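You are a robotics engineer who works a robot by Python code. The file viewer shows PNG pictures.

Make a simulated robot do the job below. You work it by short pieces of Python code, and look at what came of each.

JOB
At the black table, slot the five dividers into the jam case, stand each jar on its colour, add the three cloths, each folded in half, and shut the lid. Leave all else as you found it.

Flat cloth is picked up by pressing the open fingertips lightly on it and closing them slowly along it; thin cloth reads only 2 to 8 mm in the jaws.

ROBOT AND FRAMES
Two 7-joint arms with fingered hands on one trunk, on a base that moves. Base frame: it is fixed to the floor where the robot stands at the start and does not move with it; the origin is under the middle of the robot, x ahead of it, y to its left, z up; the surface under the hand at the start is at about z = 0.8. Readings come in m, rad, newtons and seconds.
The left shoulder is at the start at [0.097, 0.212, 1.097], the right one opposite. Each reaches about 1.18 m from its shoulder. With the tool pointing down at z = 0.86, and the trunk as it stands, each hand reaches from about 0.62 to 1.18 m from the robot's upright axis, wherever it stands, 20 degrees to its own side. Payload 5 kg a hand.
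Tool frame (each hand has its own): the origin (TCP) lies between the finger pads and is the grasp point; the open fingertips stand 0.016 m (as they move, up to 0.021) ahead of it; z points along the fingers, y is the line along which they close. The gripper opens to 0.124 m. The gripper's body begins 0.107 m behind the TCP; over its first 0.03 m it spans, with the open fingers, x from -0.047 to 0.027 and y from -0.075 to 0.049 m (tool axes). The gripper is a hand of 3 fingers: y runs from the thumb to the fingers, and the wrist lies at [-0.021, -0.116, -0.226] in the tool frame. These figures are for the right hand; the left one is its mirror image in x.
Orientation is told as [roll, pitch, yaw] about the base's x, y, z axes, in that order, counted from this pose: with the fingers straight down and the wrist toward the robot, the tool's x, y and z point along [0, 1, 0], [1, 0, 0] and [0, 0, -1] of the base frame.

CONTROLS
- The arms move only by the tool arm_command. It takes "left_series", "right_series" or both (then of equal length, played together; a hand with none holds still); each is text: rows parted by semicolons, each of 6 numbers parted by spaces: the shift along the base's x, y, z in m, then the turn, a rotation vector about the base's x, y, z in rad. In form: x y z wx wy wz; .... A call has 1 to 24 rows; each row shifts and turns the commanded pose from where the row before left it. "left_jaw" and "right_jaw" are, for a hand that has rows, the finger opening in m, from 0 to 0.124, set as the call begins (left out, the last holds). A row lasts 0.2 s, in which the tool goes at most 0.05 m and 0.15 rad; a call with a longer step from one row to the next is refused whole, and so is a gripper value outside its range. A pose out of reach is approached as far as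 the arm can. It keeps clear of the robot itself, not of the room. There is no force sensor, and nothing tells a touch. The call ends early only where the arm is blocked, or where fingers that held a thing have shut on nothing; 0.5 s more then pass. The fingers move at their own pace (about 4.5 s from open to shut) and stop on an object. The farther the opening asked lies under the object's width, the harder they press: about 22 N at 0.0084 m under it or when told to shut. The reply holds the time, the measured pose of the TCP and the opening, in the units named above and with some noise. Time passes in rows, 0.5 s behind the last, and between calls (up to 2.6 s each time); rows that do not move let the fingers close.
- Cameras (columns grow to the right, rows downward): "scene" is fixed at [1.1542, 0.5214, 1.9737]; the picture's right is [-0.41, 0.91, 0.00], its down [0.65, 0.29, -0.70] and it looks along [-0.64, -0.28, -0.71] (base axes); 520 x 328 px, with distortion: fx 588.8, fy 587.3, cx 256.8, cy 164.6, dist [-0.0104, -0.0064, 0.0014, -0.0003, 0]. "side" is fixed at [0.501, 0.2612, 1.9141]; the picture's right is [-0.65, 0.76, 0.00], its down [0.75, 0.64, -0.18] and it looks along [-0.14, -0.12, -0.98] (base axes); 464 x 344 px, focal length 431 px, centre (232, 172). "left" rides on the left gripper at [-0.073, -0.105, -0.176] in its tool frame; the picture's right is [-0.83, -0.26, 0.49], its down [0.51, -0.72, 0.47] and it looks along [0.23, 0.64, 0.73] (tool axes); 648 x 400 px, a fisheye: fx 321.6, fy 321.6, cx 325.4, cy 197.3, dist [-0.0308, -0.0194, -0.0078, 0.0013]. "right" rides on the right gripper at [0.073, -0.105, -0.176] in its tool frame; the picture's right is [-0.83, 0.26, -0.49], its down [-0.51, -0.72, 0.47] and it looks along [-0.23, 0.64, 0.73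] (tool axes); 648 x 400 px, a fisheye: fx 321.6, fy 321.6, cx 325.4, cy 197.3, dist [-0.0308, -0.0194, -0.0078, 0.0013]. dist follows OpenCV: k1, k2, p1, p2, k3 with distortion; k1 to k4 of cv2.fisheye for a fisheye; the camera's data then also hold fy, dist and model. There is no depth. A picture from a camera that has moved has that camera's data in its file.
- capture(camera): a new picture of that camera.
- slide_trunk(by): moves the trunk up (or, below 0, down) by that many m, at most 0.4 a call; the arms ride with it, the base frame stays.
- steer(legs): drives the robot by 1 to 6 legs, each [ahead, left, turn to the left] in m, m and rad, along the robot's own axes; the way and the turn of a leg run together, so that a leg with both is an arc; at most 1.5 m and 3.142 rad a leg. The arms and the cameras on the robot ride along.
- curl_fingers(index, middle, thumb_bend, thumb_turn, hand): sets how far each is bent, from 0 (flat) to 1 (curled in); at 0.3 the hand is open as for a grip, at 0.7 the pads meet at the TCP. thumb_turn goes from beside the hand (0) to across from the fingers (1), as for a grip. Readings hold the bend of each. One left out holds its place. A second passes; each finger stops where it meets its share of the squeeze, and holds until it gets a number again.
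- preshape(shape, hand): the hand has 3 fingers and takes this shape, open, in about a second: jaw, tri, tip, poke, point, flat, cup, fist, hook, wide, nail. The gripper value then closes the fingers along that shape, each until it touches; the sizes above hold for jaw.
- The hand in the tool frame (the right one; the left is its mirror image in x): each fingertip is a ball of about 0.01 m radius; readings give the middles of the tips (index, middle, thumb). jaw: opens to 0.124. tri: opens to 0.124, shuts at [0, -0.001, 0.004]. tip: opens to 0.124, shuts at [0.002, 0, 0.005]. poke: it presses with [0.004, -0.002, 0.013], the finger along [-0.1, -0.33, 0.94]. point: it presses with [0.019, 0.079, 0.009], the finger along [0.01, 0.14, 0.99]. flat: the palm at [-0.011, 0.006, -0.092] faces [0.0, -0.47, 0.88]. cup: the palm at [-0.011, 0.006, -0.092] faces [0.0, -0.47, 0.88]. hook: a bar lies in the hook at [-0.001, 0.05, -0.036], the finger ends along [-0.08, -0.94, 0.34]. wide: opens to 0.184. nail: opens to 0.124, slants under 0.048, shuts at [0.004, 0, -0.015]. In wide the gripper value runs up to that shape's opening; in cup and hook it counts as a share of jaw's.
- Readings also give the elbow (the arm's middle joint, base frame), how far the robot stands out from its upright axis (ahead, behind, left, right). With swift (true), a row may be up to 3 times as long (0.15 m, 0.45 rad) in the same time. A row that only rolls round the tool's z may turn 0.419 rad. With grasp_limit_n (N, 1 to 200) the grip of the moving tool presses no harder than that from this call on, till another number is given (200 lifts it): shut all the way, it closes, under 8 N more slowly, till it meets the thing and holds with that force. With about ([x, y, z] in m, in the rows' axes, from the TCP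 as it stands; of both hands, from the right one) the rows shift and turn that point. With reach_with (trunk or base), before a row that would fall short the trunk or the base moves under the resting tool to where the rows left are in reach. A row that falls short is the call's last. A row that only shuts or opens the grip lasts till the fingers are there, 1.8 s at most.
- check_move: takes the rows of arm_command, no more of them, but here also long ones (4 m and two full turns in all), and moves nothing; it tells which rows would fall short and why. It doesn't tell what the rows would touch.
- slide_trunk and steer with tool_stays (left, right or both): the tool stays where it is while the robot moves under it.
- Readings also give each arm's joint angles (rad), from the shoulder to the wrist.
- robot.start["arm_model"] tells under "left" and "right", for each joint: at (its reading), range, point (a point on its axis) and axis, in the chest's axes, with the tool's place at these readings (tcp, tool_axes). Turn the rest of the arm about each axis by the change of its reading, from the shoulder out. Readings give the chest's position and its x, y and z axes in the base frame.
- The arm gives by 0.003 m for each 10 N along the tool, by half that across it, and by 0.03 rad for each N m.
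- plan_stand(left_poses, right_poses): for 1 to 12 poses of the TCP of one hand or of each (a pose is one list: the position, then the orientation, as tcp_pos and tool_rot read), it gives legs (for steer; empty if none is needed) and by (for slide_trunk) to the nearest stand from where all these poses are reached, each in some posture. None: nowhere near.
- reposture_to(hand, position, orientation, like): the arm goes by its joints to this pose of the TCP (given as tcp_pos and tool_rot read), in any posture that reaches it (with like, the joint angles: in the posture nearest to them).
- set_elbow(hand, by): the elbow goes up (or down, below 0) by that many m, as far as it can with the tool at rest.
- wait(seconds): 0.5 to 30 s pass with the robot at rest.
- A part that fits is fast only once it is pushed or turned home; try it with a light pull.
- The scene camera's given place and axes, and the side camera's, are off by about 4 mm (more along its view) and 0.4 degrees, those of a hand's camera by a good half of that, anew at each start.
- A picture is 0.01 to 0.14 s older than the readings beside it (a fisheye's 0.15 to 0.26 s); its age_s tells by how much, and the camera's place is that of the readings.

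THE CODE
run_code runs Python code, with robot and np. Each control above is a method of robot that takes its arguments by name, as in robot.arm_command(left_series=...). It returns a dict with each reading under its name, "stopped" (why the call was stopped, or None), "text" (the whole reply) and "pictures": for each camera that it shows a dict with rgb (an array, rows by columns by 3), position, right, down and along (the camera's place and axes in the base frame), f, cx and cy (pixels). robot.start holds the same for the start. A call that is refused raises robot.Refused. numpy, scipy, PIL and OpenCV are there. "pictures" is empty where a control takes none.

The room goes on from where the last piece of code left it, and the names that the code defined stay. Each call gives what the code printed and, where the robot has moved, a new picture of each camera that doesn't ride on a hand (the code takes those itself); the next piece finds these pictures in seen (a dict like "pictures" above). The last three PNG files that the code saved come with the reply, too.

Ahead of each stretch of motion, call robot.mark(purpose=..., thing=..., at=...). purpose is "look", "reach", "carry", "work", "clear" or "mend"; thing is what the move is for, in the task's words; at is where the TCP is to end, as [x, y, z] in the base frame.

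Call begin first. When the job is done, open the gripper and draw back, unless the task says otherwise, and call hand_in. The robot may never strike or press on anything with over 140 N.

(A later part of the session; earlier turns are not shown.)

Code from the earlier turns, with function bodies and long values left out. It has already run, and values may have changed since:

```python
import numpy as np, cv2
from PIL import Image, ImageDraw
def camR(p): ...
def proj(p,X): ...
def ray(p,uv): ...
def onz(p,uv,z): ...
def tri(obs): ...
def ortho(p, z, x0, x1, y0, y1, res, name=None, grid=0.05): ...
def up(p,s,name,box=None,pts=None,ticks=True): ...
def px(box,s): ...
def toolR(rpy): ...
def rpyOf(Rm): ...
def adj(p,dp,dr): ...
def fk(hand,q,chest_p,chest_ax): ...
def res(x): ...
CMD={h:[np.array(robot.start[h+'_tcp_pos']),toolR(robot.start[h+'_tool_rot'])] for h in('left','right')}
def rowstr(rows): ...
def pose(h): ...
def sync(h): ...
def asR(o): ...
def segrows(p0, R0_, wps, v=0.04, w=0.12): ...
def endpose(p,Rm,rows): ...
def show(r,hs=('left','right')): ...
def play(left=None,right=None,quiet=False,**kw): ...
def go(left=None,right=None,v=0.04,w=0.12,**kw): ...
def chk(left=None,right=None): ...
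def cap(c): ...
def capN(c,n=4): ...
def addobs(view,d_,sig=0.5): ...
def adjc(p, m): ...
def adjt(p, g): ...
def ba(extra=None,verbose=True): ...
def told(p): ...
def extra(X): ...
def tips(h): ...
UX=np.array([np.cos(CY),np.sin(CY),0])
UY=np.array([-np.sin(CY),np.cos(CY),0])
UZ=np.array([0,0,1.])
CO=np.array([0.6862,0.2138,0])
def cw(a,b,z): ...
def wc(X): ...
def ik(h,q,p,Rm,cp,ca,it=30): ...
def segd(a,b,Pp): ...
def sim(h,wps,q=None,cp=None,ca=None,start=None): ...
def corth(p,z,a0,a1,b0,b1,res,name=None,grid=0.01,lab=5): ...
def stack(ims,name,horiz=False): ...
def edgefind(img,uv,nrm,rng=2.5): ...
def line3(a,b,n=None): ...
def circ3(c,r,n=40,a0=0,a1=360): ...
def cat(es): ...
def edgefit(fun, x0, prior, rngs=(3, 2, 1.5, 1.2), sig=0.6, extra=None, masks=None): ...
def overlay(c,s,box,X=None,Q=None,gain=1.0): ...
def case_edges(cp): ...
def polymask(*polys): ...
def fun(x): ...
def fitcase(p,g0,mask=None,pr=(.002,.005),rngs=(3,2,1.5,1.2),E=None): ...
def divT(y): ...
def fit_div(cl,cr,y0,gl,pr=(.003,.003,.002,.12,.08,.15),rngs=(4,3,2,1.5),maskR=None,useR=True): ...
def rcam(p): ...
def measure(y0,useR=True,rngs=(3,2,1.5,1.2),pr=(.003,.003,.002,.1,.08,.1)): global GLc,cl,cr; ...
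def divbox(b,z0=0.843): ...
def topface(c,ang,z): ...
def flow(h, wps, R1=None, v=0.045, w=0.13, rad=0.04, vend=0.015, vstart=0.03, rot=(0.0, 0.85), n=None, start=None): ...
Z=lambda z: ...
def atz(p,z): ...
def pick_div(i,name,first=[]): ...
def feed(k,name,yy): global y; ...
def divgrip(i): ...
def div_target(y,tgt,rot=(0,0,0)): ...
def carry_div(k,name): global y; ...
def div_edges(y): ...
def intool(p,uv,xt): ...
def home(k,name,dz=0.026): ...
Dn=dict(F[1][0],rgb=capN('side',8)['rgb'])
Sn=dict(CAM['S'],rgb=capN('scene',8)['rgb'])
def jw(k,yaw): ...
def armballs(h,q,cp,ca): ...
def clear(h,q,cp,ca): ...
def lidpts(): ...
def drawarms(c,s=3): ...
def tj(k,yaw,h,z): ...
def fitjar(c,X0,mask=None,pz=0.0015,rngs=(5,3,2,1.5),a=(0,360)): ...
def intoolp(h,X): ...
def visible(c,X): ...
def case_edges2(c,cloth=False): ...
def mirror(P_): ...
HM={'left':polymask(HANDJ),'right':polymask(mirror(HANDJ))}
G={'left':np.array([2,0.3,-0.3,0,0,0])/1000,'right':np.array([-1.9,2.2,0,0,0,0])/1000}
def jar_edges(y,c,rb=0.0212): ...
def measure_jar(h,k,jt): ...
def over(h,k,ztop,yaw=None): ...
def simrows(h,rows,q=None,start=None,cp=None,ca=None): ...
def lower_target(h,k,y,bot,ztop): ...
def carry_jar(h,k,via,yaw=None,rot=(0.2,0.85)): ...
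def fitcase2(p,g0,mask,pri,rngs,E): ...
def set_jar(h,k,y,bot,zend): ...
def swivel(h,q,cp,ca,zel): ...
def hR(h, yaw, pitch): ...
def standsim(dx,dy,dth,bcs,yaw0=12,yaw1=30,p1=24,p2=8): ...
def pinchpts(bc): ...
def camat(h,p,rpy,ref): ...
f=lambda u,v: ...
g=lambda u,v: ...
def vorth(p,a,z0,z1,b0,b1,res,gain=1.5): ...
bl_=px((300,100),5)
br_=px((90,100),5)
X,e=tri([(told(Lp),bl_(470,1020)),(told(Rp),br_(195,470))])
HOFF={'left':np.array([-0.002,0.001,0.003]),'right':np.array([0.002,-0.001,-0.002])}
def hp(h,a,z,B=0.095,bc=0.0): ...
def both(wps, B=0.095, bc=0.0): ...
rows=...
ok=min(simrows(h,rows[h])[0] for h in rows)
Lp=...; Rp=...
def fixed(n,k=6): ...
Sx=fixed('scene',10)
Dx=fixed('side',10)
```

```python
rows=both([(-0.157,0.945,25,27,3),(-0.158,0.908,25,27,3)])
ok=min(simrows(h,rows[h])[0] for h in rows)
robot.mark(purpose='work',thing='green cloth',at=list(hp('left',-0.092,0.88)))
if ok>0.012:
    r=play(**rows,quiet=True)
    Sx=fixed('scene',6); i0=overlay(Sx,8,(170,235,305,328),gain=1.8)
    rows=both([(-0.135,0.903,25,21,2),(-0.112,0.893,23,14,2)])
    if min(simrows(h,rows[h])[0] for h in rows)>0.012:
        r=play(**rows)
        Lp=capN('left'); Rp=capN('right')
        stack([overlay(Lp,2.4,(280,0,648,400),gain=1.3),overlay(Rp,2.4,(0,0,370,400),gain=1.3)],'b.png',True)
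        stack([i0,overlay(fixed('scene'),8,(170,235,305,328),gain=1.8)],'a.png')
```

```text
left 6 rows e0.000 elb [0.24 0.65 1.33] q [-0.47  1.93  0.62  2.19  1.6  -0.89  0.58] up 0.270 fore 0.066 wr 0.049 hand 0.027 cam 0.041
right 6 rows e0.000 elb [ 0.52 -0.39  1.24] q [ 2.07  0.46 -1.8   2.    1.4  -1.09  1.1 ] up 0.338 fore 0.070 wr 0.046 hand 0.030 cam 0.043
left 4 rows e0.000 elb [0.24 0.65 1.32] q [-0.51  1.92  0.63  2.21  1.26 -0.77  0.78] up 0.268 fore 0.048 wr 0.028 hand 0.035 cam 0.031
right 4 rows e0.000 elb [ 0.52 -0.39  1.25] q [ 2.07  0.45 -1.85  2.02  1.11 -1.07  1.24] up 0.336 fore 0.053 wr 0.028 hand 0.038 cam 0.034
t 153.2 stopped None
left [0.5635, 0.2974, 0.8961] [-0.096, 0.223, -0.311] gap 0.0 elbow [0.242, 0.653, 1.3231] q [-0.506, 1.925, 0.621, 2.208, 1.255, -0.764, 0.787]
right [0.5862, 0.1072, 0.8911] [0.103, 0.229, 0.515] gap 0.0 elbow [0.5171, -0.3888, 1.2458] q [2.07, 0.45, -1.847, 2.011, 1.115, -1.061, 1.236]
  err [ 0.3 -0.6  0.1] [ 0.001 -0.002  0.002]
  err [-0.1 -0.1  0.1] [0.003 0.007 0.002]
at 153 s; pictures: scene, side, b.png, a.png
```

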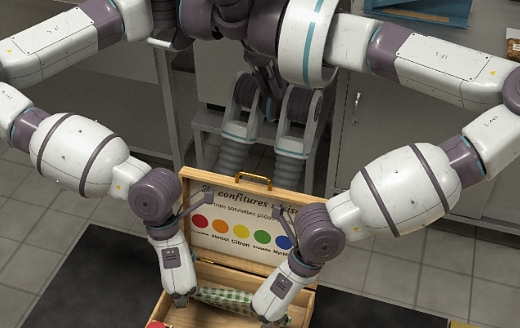

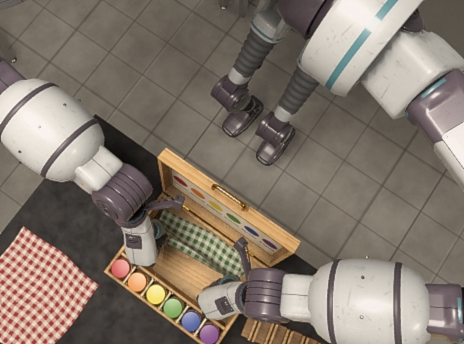

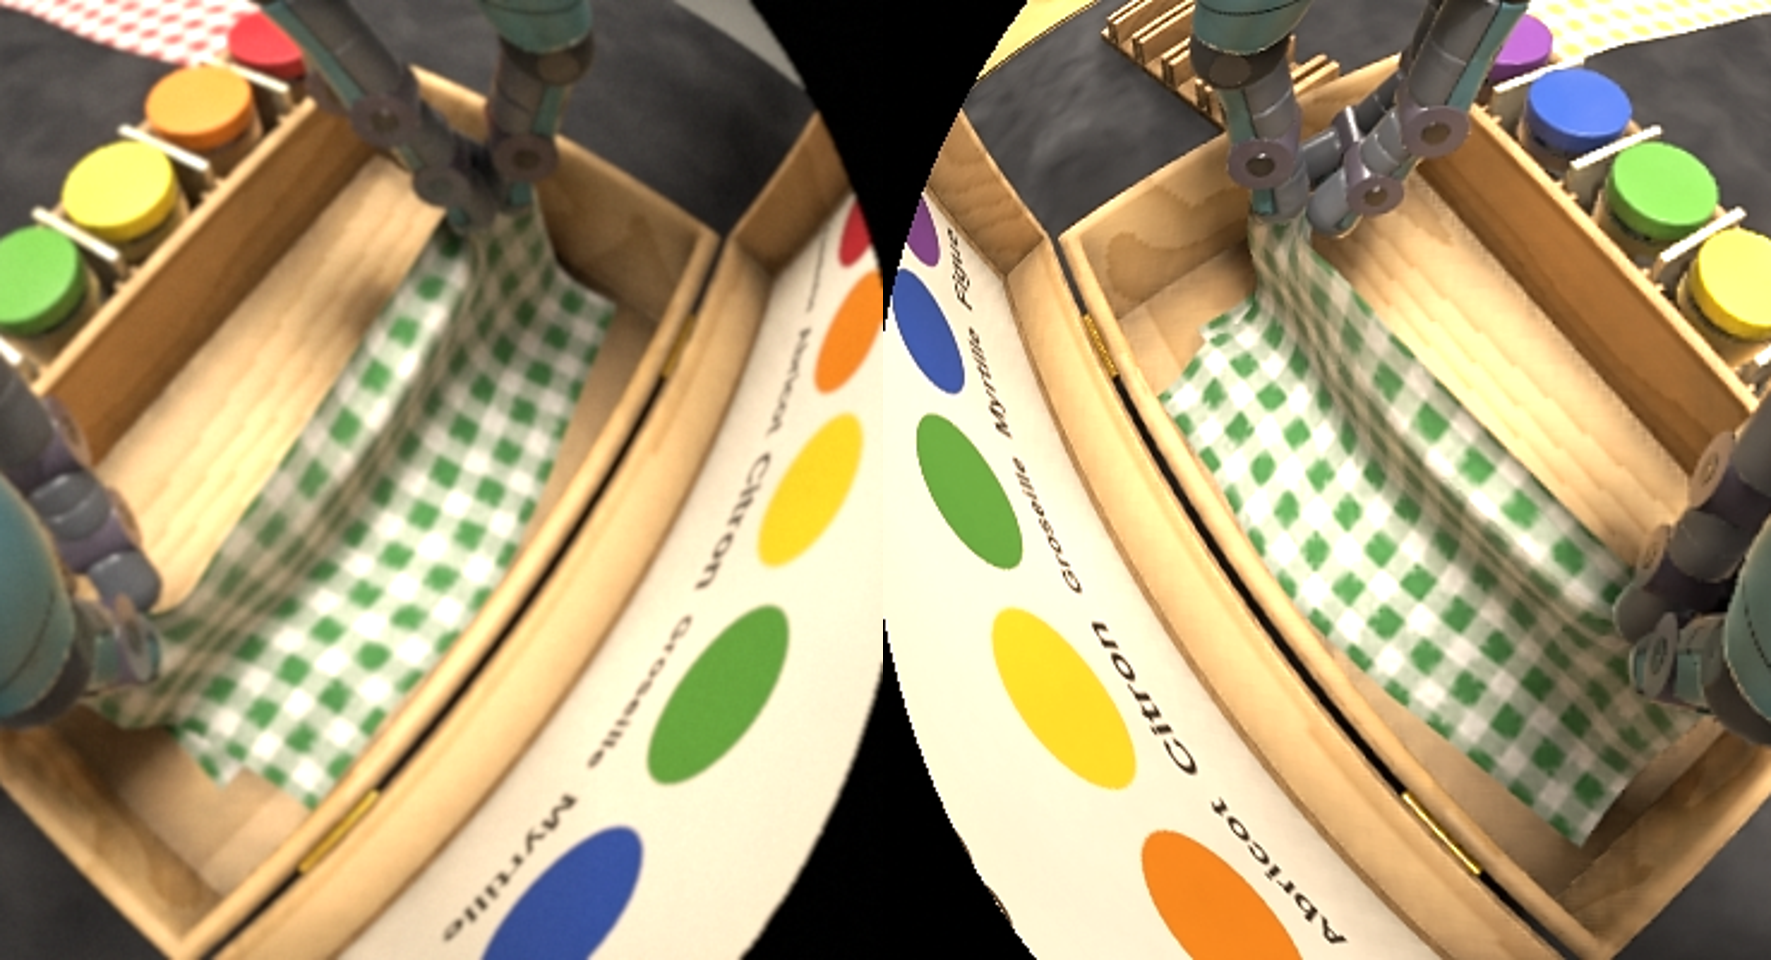

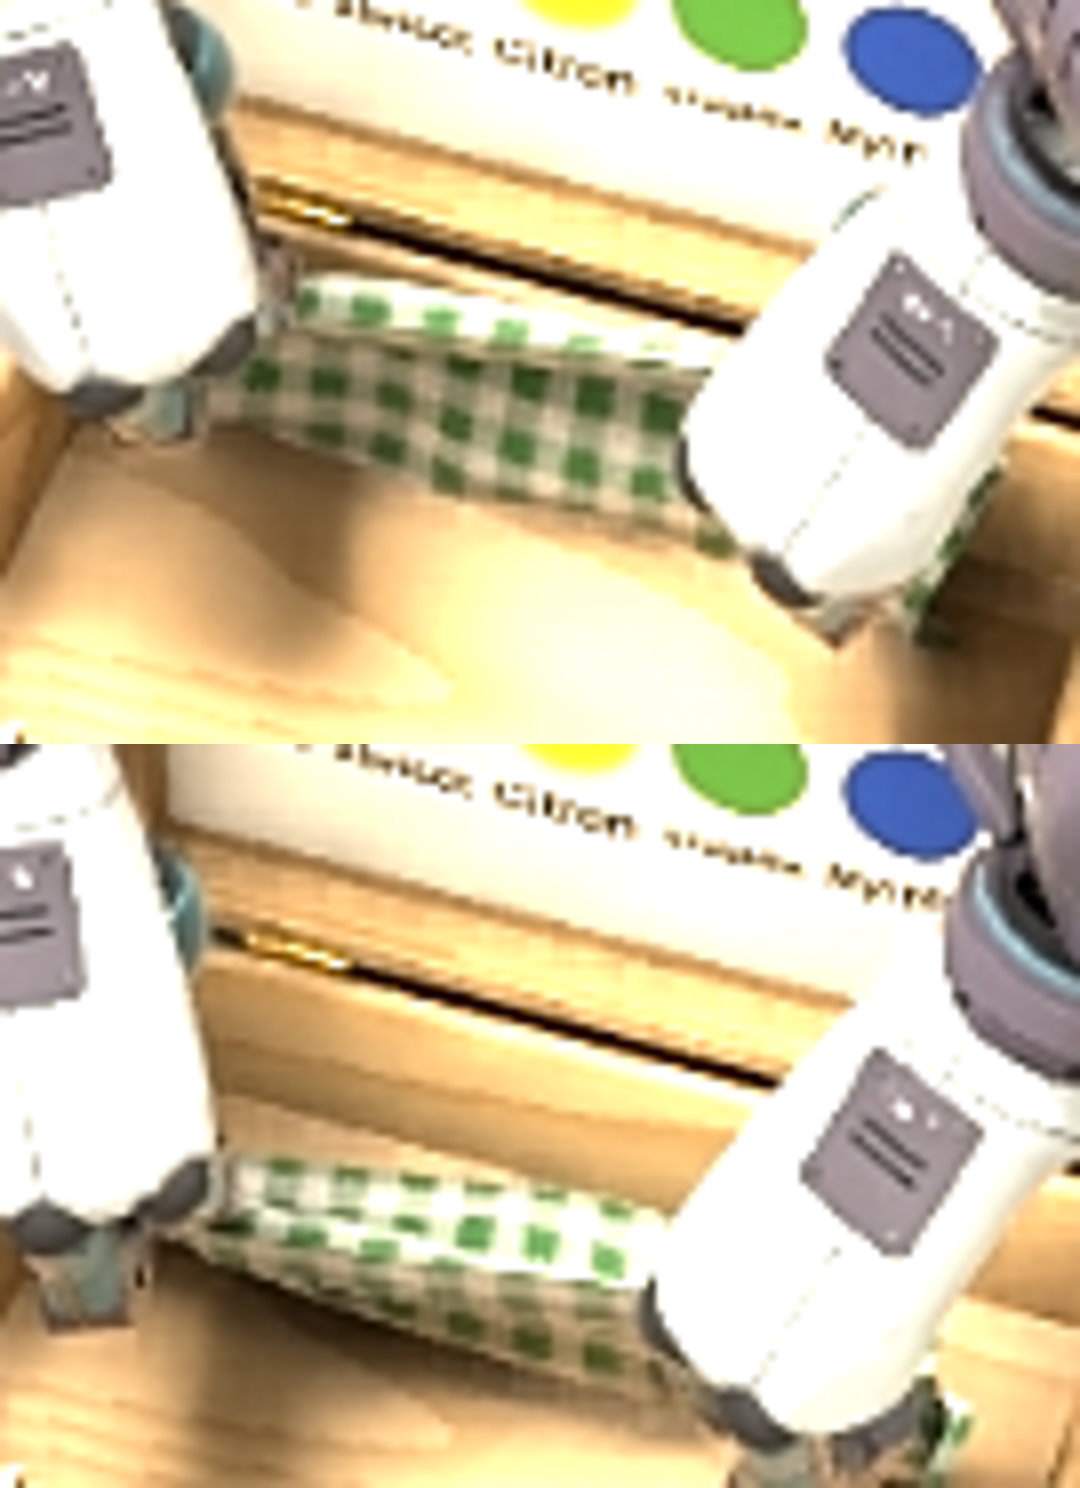

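```python
def casecam(h,p):
    c=told(p); c,g,t_=fitcase(c,G[h],HM[h],pr=(.003,.006),rngs=(5,3,2,1.5,1.2),E=case_edges2(adjt(c,G[h]),cloth=True)); print(h,np.round(g*1000,1)); return c
cl_=casecam('left',Lp); cr_=casecam('right',Rp)
stack([corth(cl_,0.813,-0.21,-0.02,-0.17,0.17,0.00028,grid=0.01),corth(cr_,0.813,-0.21,-0.02,-0.17,0.17,0.00028,grid=0.01)],'a.png')
```

```text
left [  0.6   1.7  -1.8 -11.1  18.9  -4. ]
right [-1.4  1.5  0.5  0.8 10.   2.2]
at 153 s; pictures: a.png
```

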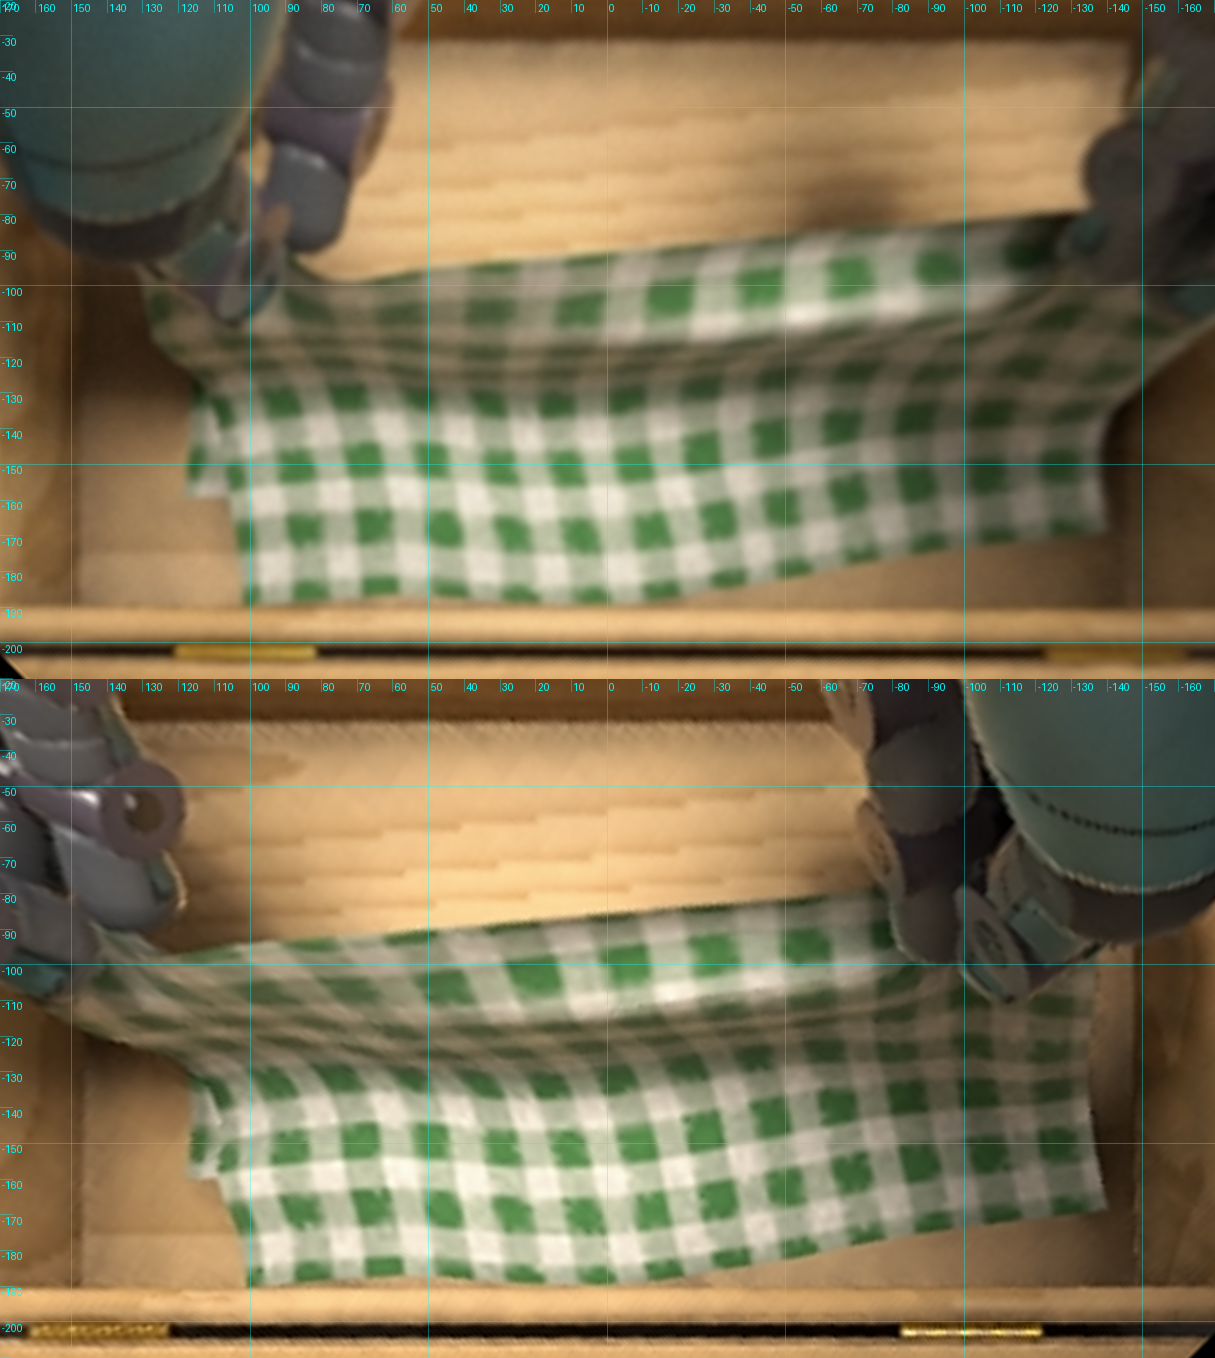

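```python
def fingerballs(h,p,Rm,op=0.0):
    sx=1 if h=='right' else -1; o=op/2; B=[]
    for x in(0.009,-0.016):
        B+=[(x,0.008+o,0.005,0.011),(x,0.021+o*.85,-0.006,0.013),(x,0.03+o*.7,-0.018,0.012),(x,0.039+o*.5,-0.029,0.014),(x,0.036+o*.25,-0.055,0.013),(x,0.03,-0.08,0.014)]
    B+=[(0,-0.011-o,0.004,0.011),(0,-0.022-o*.85,-0.016,0.014),(0,-0.03-o*.7,-0.03,0.014),(0,-0.037-o*.55,-0.046,0.017),(0,-0.046-o*.3,-0.075,0.024)]
    return [(p+Rm@np.array([x*sx,y,z]),r_) for x,y,z,r_ in B]
BOXES={'part':([-0.029,-0.157,0.8],[0.032,0.157,0.873]),'jars':([-0.021,-0.148,0.8],[0.022,0.148,0.892]),'wl':([-0.198,0.15,0.8],[0.032,0.157,0.873]),'wr':([-0.198,-0.157,0.8],[0.032,-0.15,0.873]),'wn':([-0.198,-0.157,0.8],[-0.191,0.157,0.873])}
def fclear(h,p,Rm,op=0.0):
    out={}
    for c,r_ in fingerballs(h,p,Rm,op):
        q=wc(c)
        for k,(lo,hi) in BOXES.items(): out[k]=min(out.get(k,9),np.linalg.norm(np.maximum(0,np.maximum(np.array(lo)-q,q-np.array(hi))))-r_)
    k=min(out,key=out.get); return k,round(out[k],4)
for yw,pt,a,z,B in((20,5,-0.094,0.84,0.095),(45,0,-0.09,0.84,0.095),(65,0,-0.08,0.84,0.092),(75,0,-0.072,0.835,0.09),(85,0,-0.068,0.835,0.088),(75,-10,-0.068,0.835,0.09)):
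    print(yw,pt,a,z,[fclear('right',cw(a,-B,z),hR('right',yw,pt),op) for op in(0,0.02)],{k:round(v,4) for k,v in [('wall',min(0.15-abs(wc(c)[1])-r_ for c,r_ in fingerballs('right',cw(a,-B,z),hR('right',yw,pt),0.02) if c[2]-r_<0.873))]})
rows={h:segrows(*CMD[h],[(hp(h,a,z,B),hR(h,yw,pt),n) for a,z,yw,pt,n,B in((-0.098,0.875,45,8,3,0.094),(-0.084,0.852,65,2,3,0.092),(-0.074,0.836,77,-3,2,0.09))]) for h in('left','right')}
for h in rows: simrows(h,rows[h])
print(robot.check_move(left_series=rowstr(rows['left']),right_series=rowstr(rows['right']))['text'])
```

```text
20 5 -0.094 0.84 [('part', np.float64(0.0065)), ('part', np.float64(0.0018))] {'wall': np.float64(0.0235)}
45 0 -0.09 0.84 [('part', np.float64(0.0081)), ('part', np.float64(0.0046))] {'wall': np.float64(0.0079)}
65 0 -0.08 0.84 [('part', np.float64(0.006)), ('part', np.float64(0.0039))] {'wall': np.float64(0.0025)}
75 0 -0.072 0.835 [('part', np.float64(0.0035)), ('part', np.float64(0.0022))] {'wall': np.float64(0.0019)}
85 0 -0.068 0.835 [('part', np.float64(0.0057)), ('wr', np.float64(0.0042))] {'wall': np.float64(0.0027)}
75 -10 -0.068 0.835 [('part', np.float64(0.0049)), ('wr', np.float64(0.0027))] {'wall': np.float64(0.0019)}
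left 8 rows e0.000 elb [0.27 0.65 1.28] q [-0.79  1.94  0.78  1.97  2.02 -0.52 -0.91] up 0.246 fore 0.051 wr 0.030 hand 0.060 cam 0.018
right 8 rows e0.000 elb [ 0.51 -0.4   1.23] q [ 2.04  0.47 -1.98  1.84  1.43 -0.52 -0.04] up 0.338 fore 0.056 wr 0.031 hand 0.063 cam 0.021
every row is in reach
left fingertips at the last pose, as now bent (base frame): [[0.597, 0.282, 0.834], [0.619, 0.296, 0.835], [0.599, 0.302, 0.835]]
right fingertips at the last pose, as now bent (base frame): [[0.615, 0.118, 0.829], [0.639, 0.118, 0.83], [0.624, 0.105, 0.831]]
at 153 s; pictures: scene, side
```

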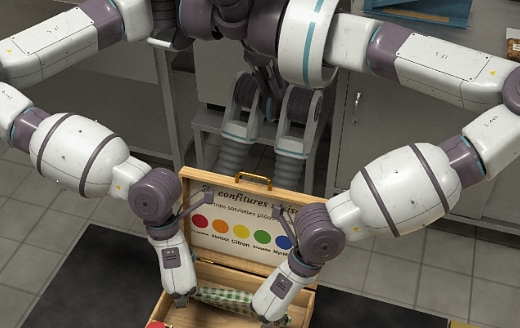

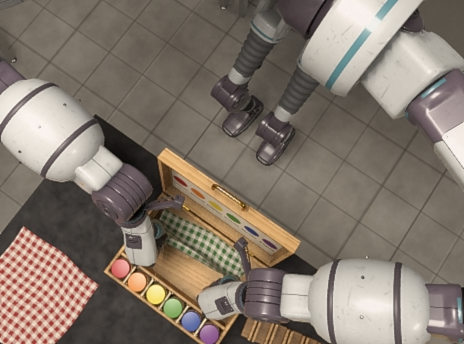

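```python
HOFF={'left':np.array([-0.001,0.001,0.003]),'right':np.array([0.001,-0.001,-0.002])}
def both2(wps,bc=0.0): return {h:segrows(*CMD[h],[(hp(h,a,z,B,bc),hR(h,yw,pt),n) for a,z,yw,pt,n,B in wps]) for h in('left','right')}
rows=both2(((-0.098,0.875,45,8,3,0.093),(-0.085,0.852,67,2,3,0.09),(-0.074,0.836,82,-2,2,0.087)))
r=play(**rows); print(r['left_fingertips'],r['right_fingertips'])
Lp=capN('left'); Rp=capN('right')
stack([overlay(Lp,2.4,(280,0,648,400),gain=1.3),overlay(Rp,2.4,(0,0,370,400),gain=1.3)],'b.png',True)
corth(fixed('side'),0.815,-0.21,-0.02,-0.17,0.17,0.00028,'a.png',grid=0.01);
```

```text
t 155.3 stopped None
left [0.6026, 0.2937, 0.8395] [0.038, -0.009, -1.33] gap 0.0 elbow [0.275, 0.6448, 1.274] q [-0.831, 1.958, 0.833, 1.936, 2.098, -0.588, -1.037]
right [0.6207, 0.1185, 0.8345] [-0.03, -0.003, 1.532] gap 0.0 elbow [0.5142, -0.3939, 1.2211] q [2.021, 0.461, -1.943, 1.806, 1.6, -0.565, -0.265]
  err [-0.2 -0.2  0.5] [-0.003 -0.004  0.002]
  err [-1.6 -0.5  0.5] [-0.002  0.005  0.001]
[[-0.0098, 0.0119, 0.0046], [0.0156, 0.0059, 0.0058], [-0.0009, -0.0053, 0.0037]] [[0.0077, 0.0011, 0.0045], [-0.0154, 0.004, 0.0052], [-0.0014, -0.0103, 0.0021]]
at 156 s; pictures: scene, side, b.png, a.png
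```

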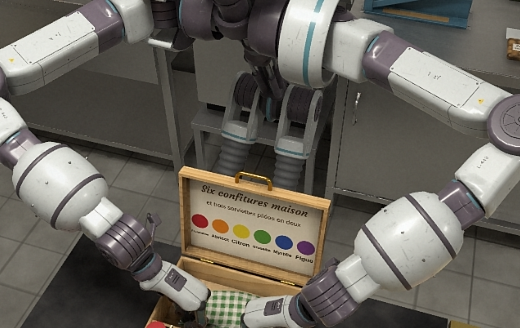

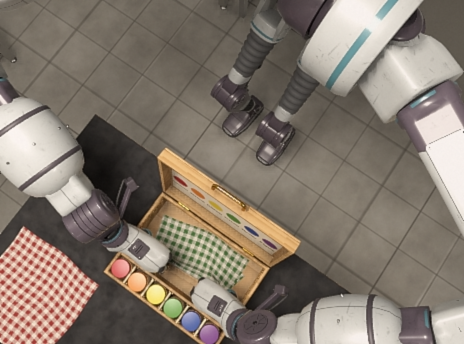

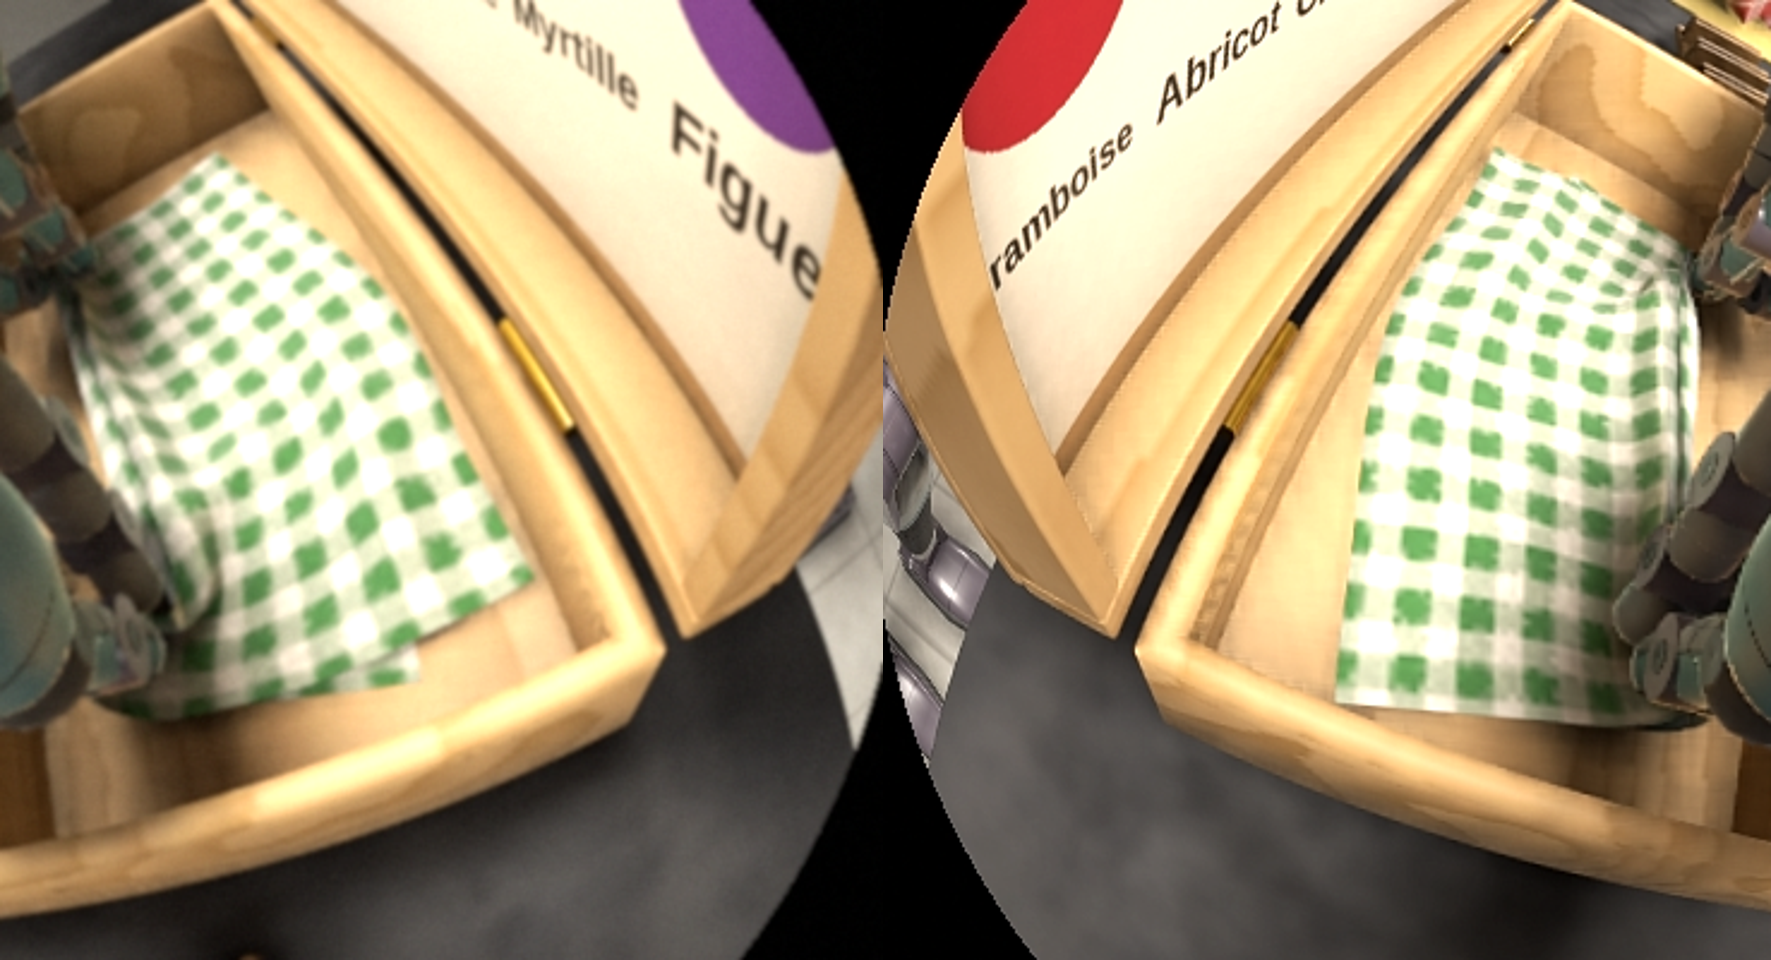

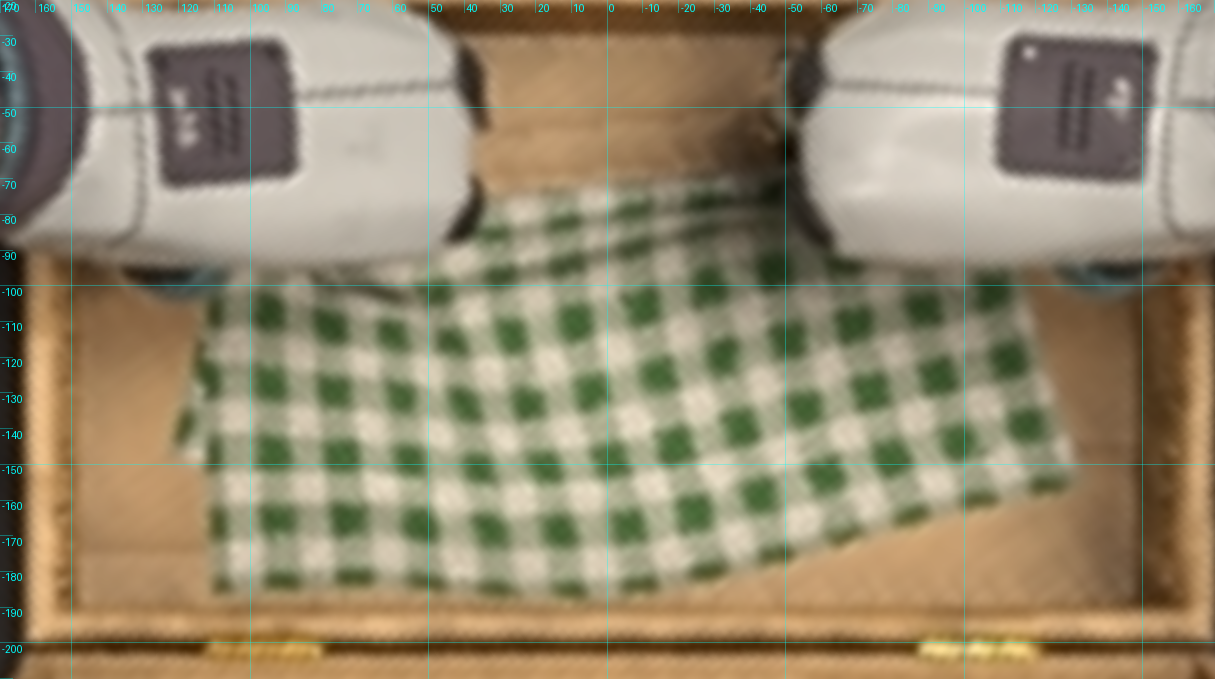

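```python
robot.mark(purpose='clear',thing='green cloth',at=list(hp('left',-0.07,0.94)))
r=play(left=[np.zeros(6)],right=[np.zeros(6)],left_jaw=0.02,right_jaw=0.02); print(r['left_fingertips'],r['right_fingertips'])
rows=both2(((-0.076,0.86,82,-2,2,0.087),(-0.07,0.935,75,0,3,0.10)))
r=play(**rows)
Lp=capN('left'); Rp=capN('right')
stack([overlay(Lp,2.4,(280,0,648,400),gain=1.3),overlay(Rp,2.4,(0,0,370,400),gain=1.3)],'b.png',True)
cl_=casecam('left',Lp); cr_=casecam('right',Rp)
stack([corth(cl_,0.817,-0.21,-0.02,-0.17,0.17,0.00028,grid=0.01),corth(cr_,0.817,-0.21,-0.02,-0.17,0.17,0.00028,grid=0.01)],'a.png')
```

```text
t 157.2 stopped None
left [0.6029, 0.2935, 0.839] [0.036, -0.009, -1.33] gap 0.0218 elbow [0.275, 0.6448, 1.274] q [-0.829, 1.958, 0.833, 1.937, 2.098, -0.586, -1.035]
right [0.6215, 0.1182, 0.8339] [-0.028, -0.003, 1.531] gap 0.0174 elbow [0.5142, -0.3939, 1.2211] q [2.019, 0.461, -1.943, 1.805, 1.599, -0.565, -0.264]
  err [ 0.1 -0.4  0. ] [-0.004 -0.002  0.002]
  err [-0.8 -0.8 -0.1] [-0.002  0.007  0.   ]
[[-0.0088, 0.02, 0.0053], [0.0162, 0.0203, 0.0043], [0.0, -0.0212, 0.0035]] [[0.0079, 0.0194, 0.0042], [-0.016, 0.0205, 0.0048], [0.0002, -0.0208, 0.0035]]
t 158.6 stopped None
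left [0.605, 0.3066, 0.938] [-0.002, 0.0, -1.208] gap 0.0218 elbow [0.2359, 0.6579, 1.3019] q [-0.627, 1.885, 0.827, 1.991, 2.061, -0.733, -0.799]
right [0.626, 0.1054, 0.9325] [0.0, -0.002, 1.41] gap 0.0174 elbow [0.502, -0.4191, 1.2809] q [2.152, 0.517, -1.895, 1.887, 1.644, -0.639, -0.094]
  err [-0.5 -0.6 -0. ] [-0.001  0.002  0.002]
  err [-1.6 -1.  -0.5] [ 0.002 -0.     0.002]
left [ 3.6 -5.4 -1.5 11.7 -4.5  3.3]
right [-1.7  3.2 -3.1 -3.1 -4.9  5.5]
at 159 s; pictures: scene, side, b.png, a.png
```

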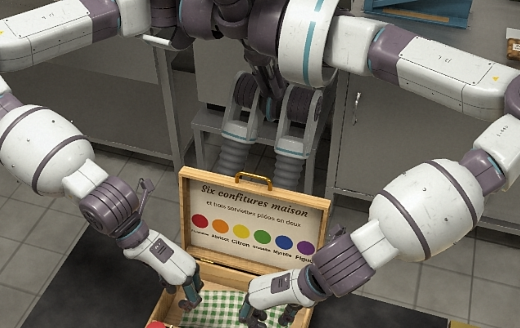

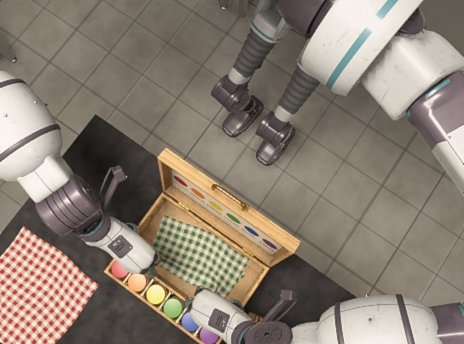

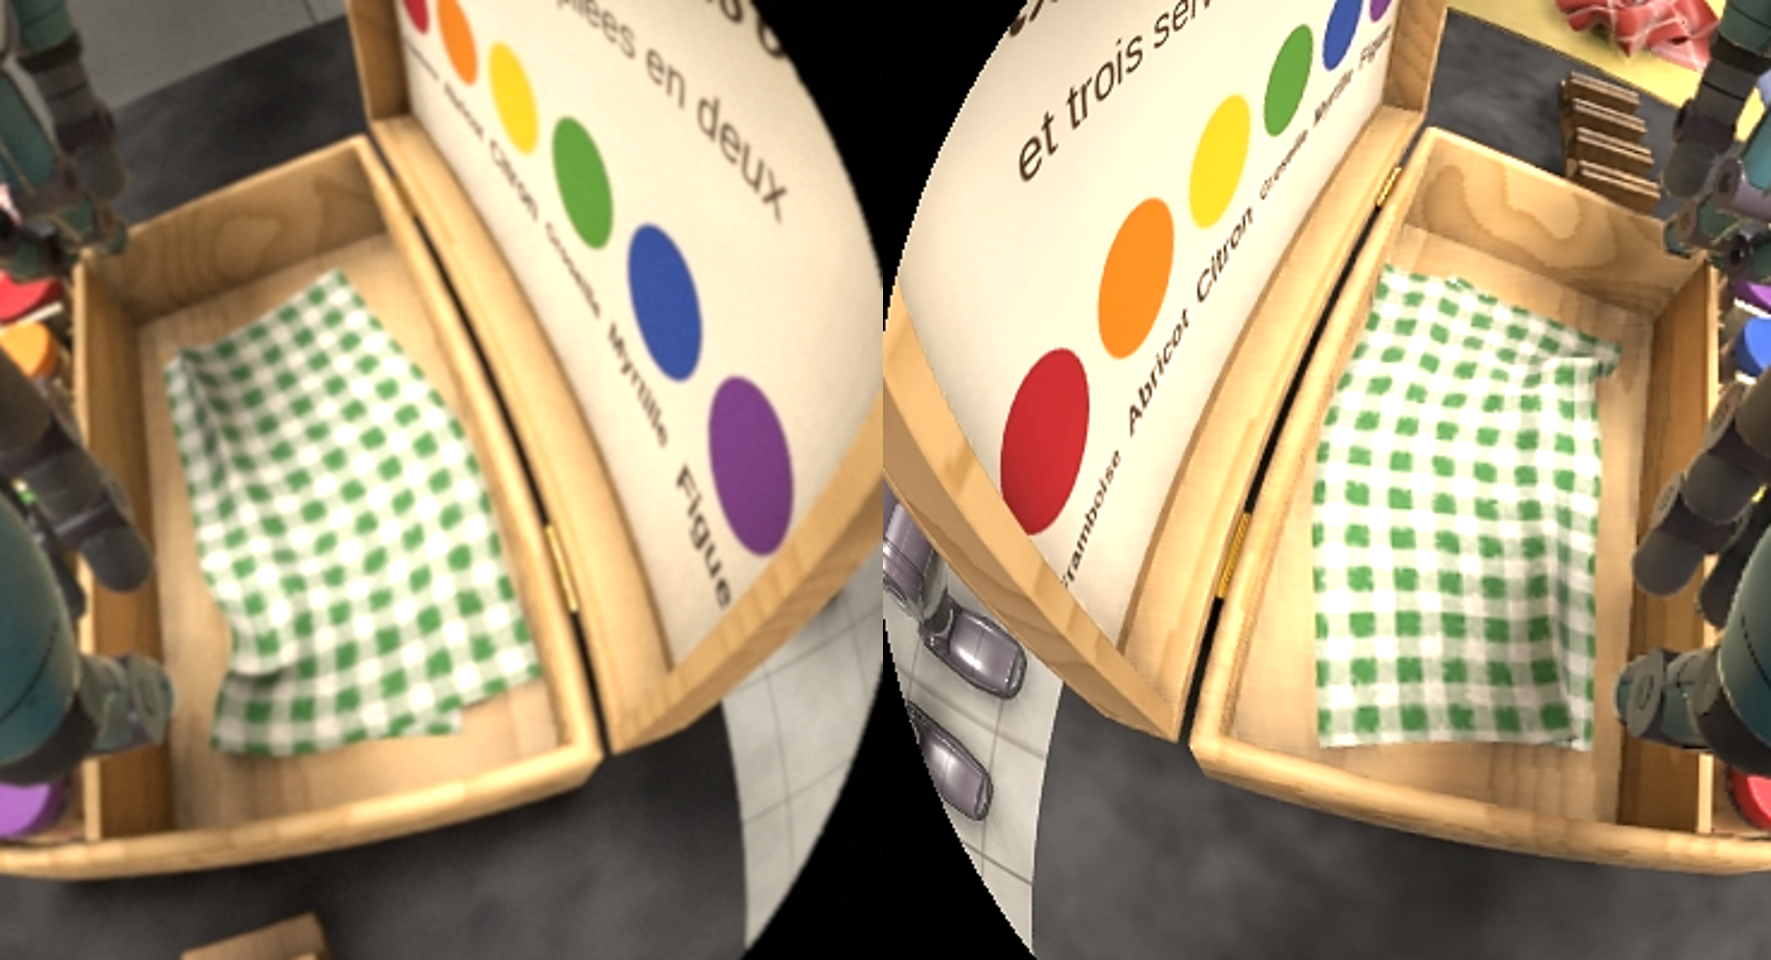

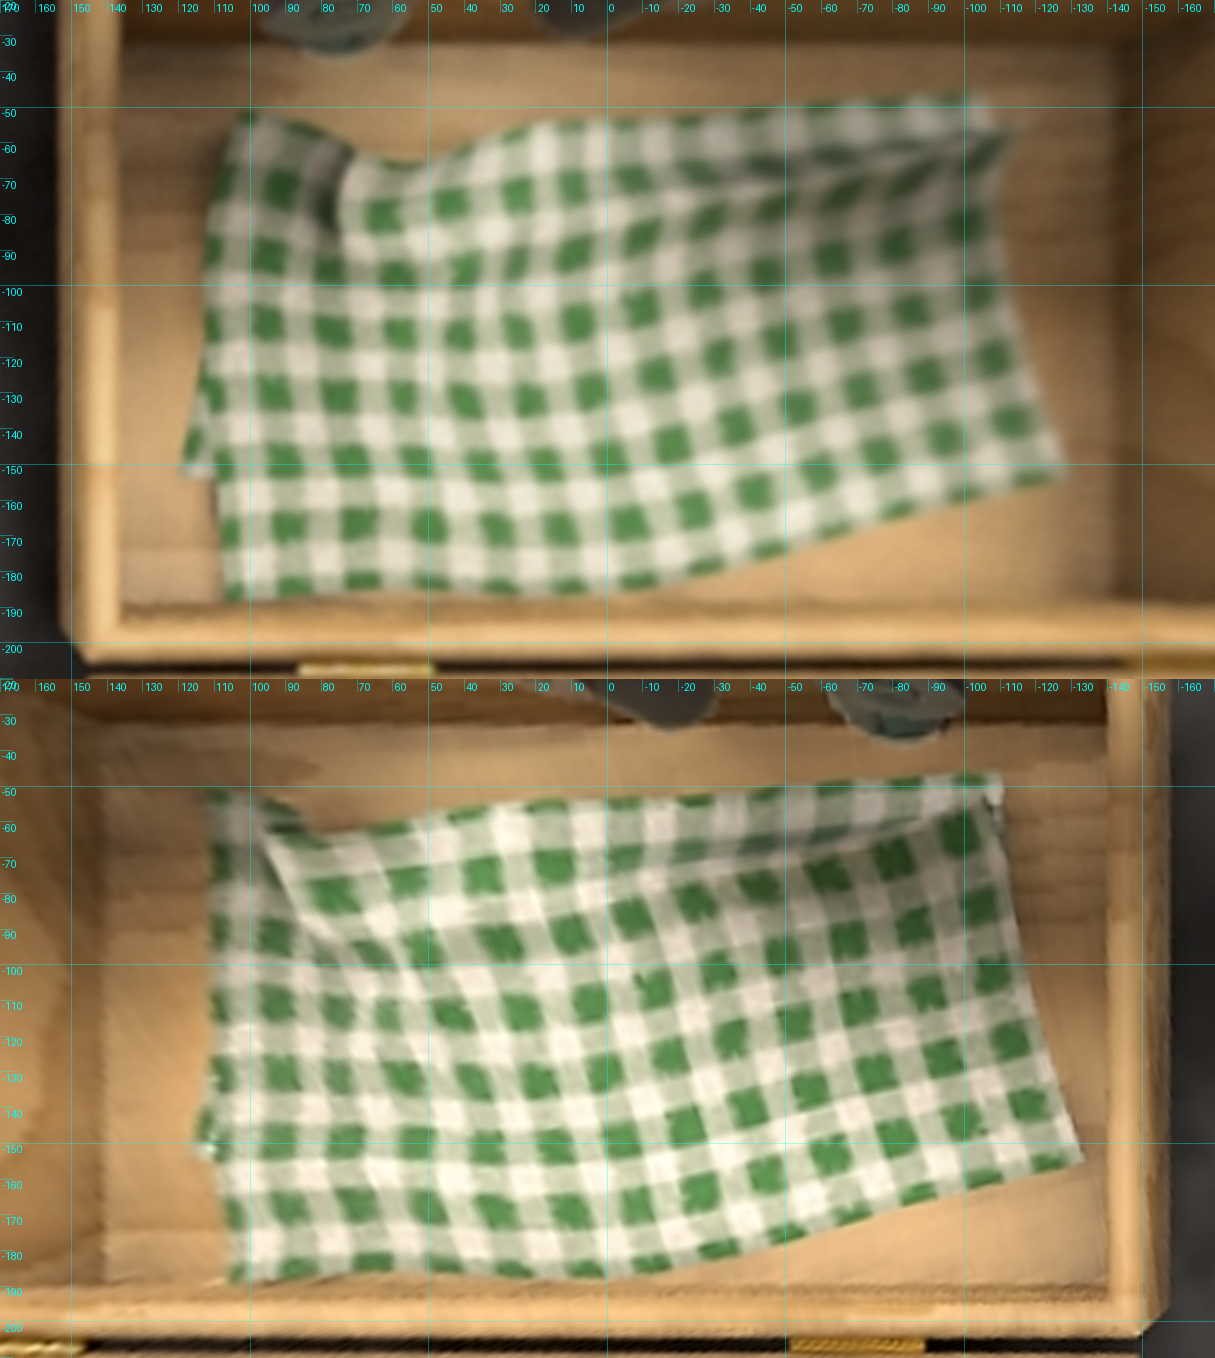

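```python
t=cw(-0.112,0.066,0.87); Rm=hR('left',85,0)
robot.mark(purpose='work',thing='green cloth',at=list(cw(-0.08,0.066,0.83)))
rl=segrows(*CMD['left'],[(t,Rm,3),(atz(t,0.842),None,2),(atz(t,0.8305),None,3)])
if simrows('left',rl)[0]>0.012:
    r=play(left=rl,left_jaw=0.044); print(r['left_fingertips'])
    Lp=capN('left'); Rp=capN('right')
    stack([overlay(Lp,2.4,(280,0,648,400),gain=1.3),overlay(Rp,4,(160,60,370,300),gain=1.3)],'b.png',True)
```

```text
left 8 rows e0.000 elb [0.28 0.64 1.28] q [-0.83  1.97  0.81  2.    2.07 -0.58 -1.01] up 0.239 fore 0.077 wr 0.073 hand 0.067 cam 0.015
t 160.5 stopped None
left [0.5687, 0.2678, 0.8305] [0.0, -0.005, -1.386] gap 0.044 elbow [0.2791, 0.6431, 1.2729] q [-0.85, 1.967, 0.826, 1.997, 2.07, -0.59, -1.014]
  err [ 0.5 -0.5  0. ] [-0.005 -0.001 -0.002]
[[-0.0088, 0.0318, 0.005], [0.0165, 0.0311, 0.0044], [-0.0003, -0.0332, 0.0026]]
at 161 s; pictures: scene, side, b.png
```

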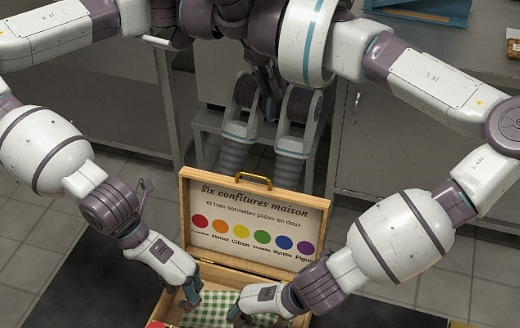

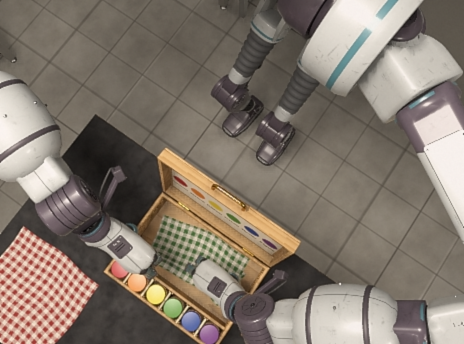

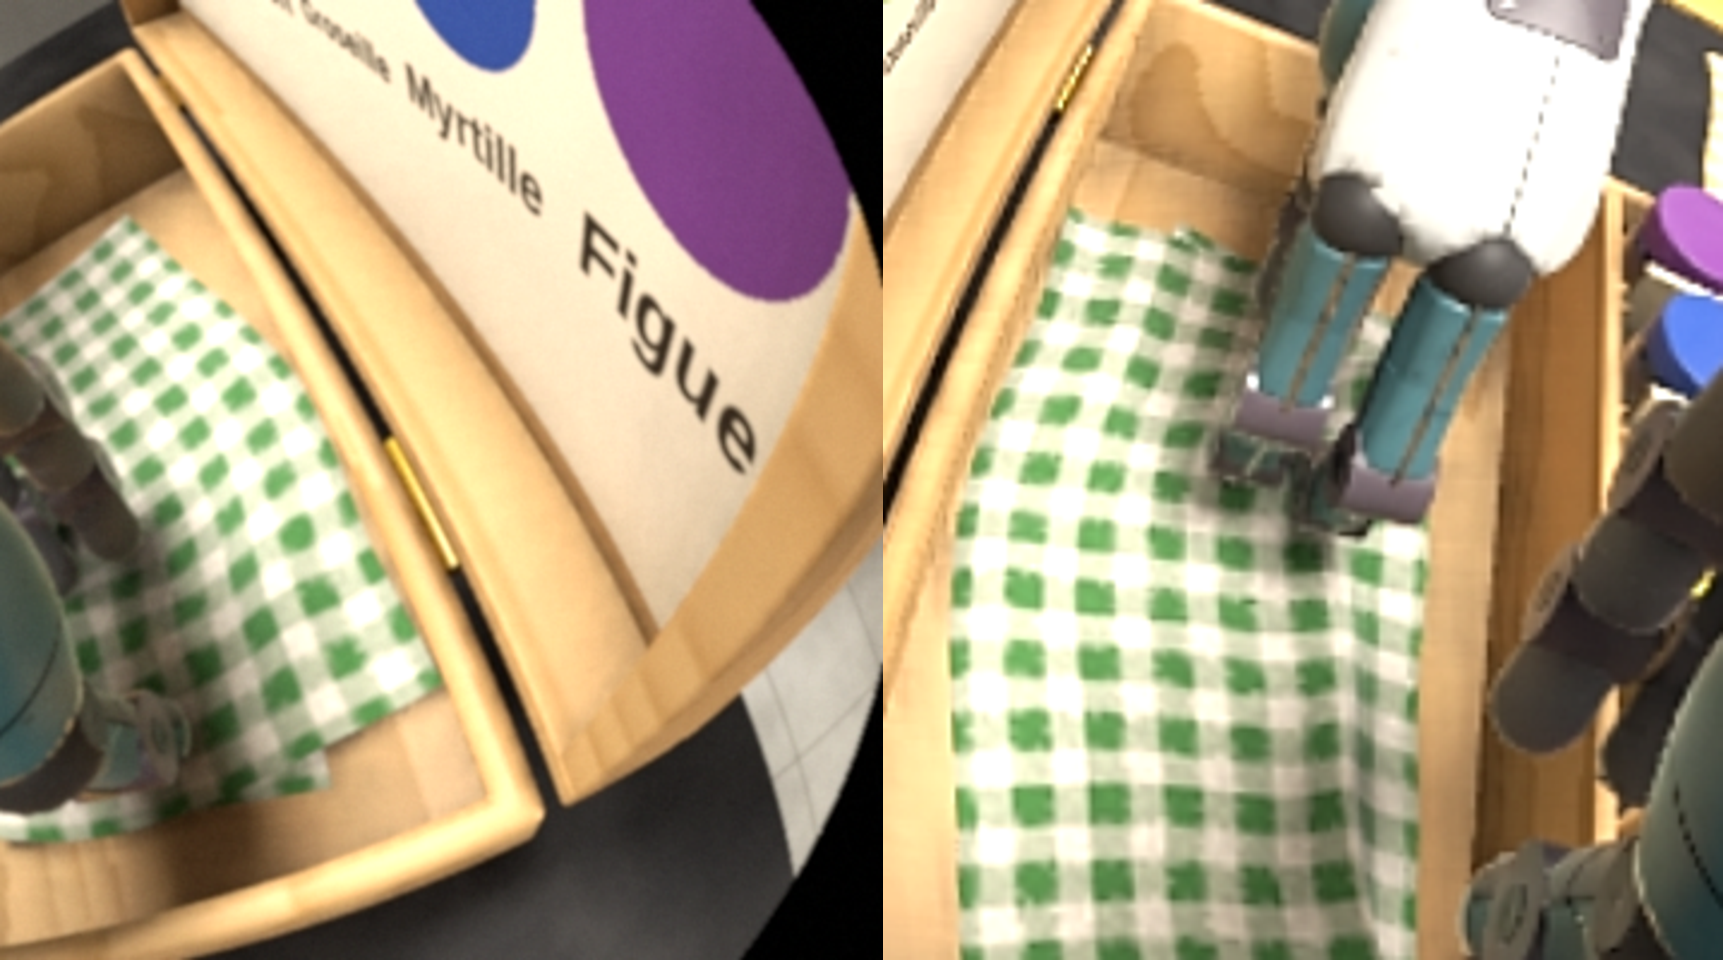

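```python
p=CMD['left'][0]
r=go(left=[(p-Z(0.0032),None,1),(p-Z(0.0032)+0.014*UX,None,3)]); print(r['left_fingertips'])
Lp=capN('left'); Rp=capN('right')
stack([overlay(Lp,2.4,(280,0,648,400),gain=1.3),overlay(Rp,4,(160,60,370,300),gain=1.3)],'b.png',True)
def lview(p): return corth(adjt(told(p),np.array([2.3,-1,-0.5,4,0,1.5])/1000),0.815,-0.21,-0.02,-0.17,0.17,0.00028,grid=0.01)
lview(Lp).save('a.png')
```

```text
t 161.8 stopped None
left [0.5827, 0.2693, 0.8282] [0.0, -0.005, -1.386] gap 0.044 elbow [0.289, 0.638, 1.2718] q [-0.869, 1.988, 0.845, 1.958, 2.103, -0.595, -1.042]
  err [ 0.6 -0.4  0.9] [-0.005 -0.001 -0.002]
[[-0.0088, 0.0318, 0.005], [0.0165, 0.0311, 0.0044], [-0.0003, -0.0332, 0.0026]]
at 162 s; pictures: scene, side, b.png, a.png
```

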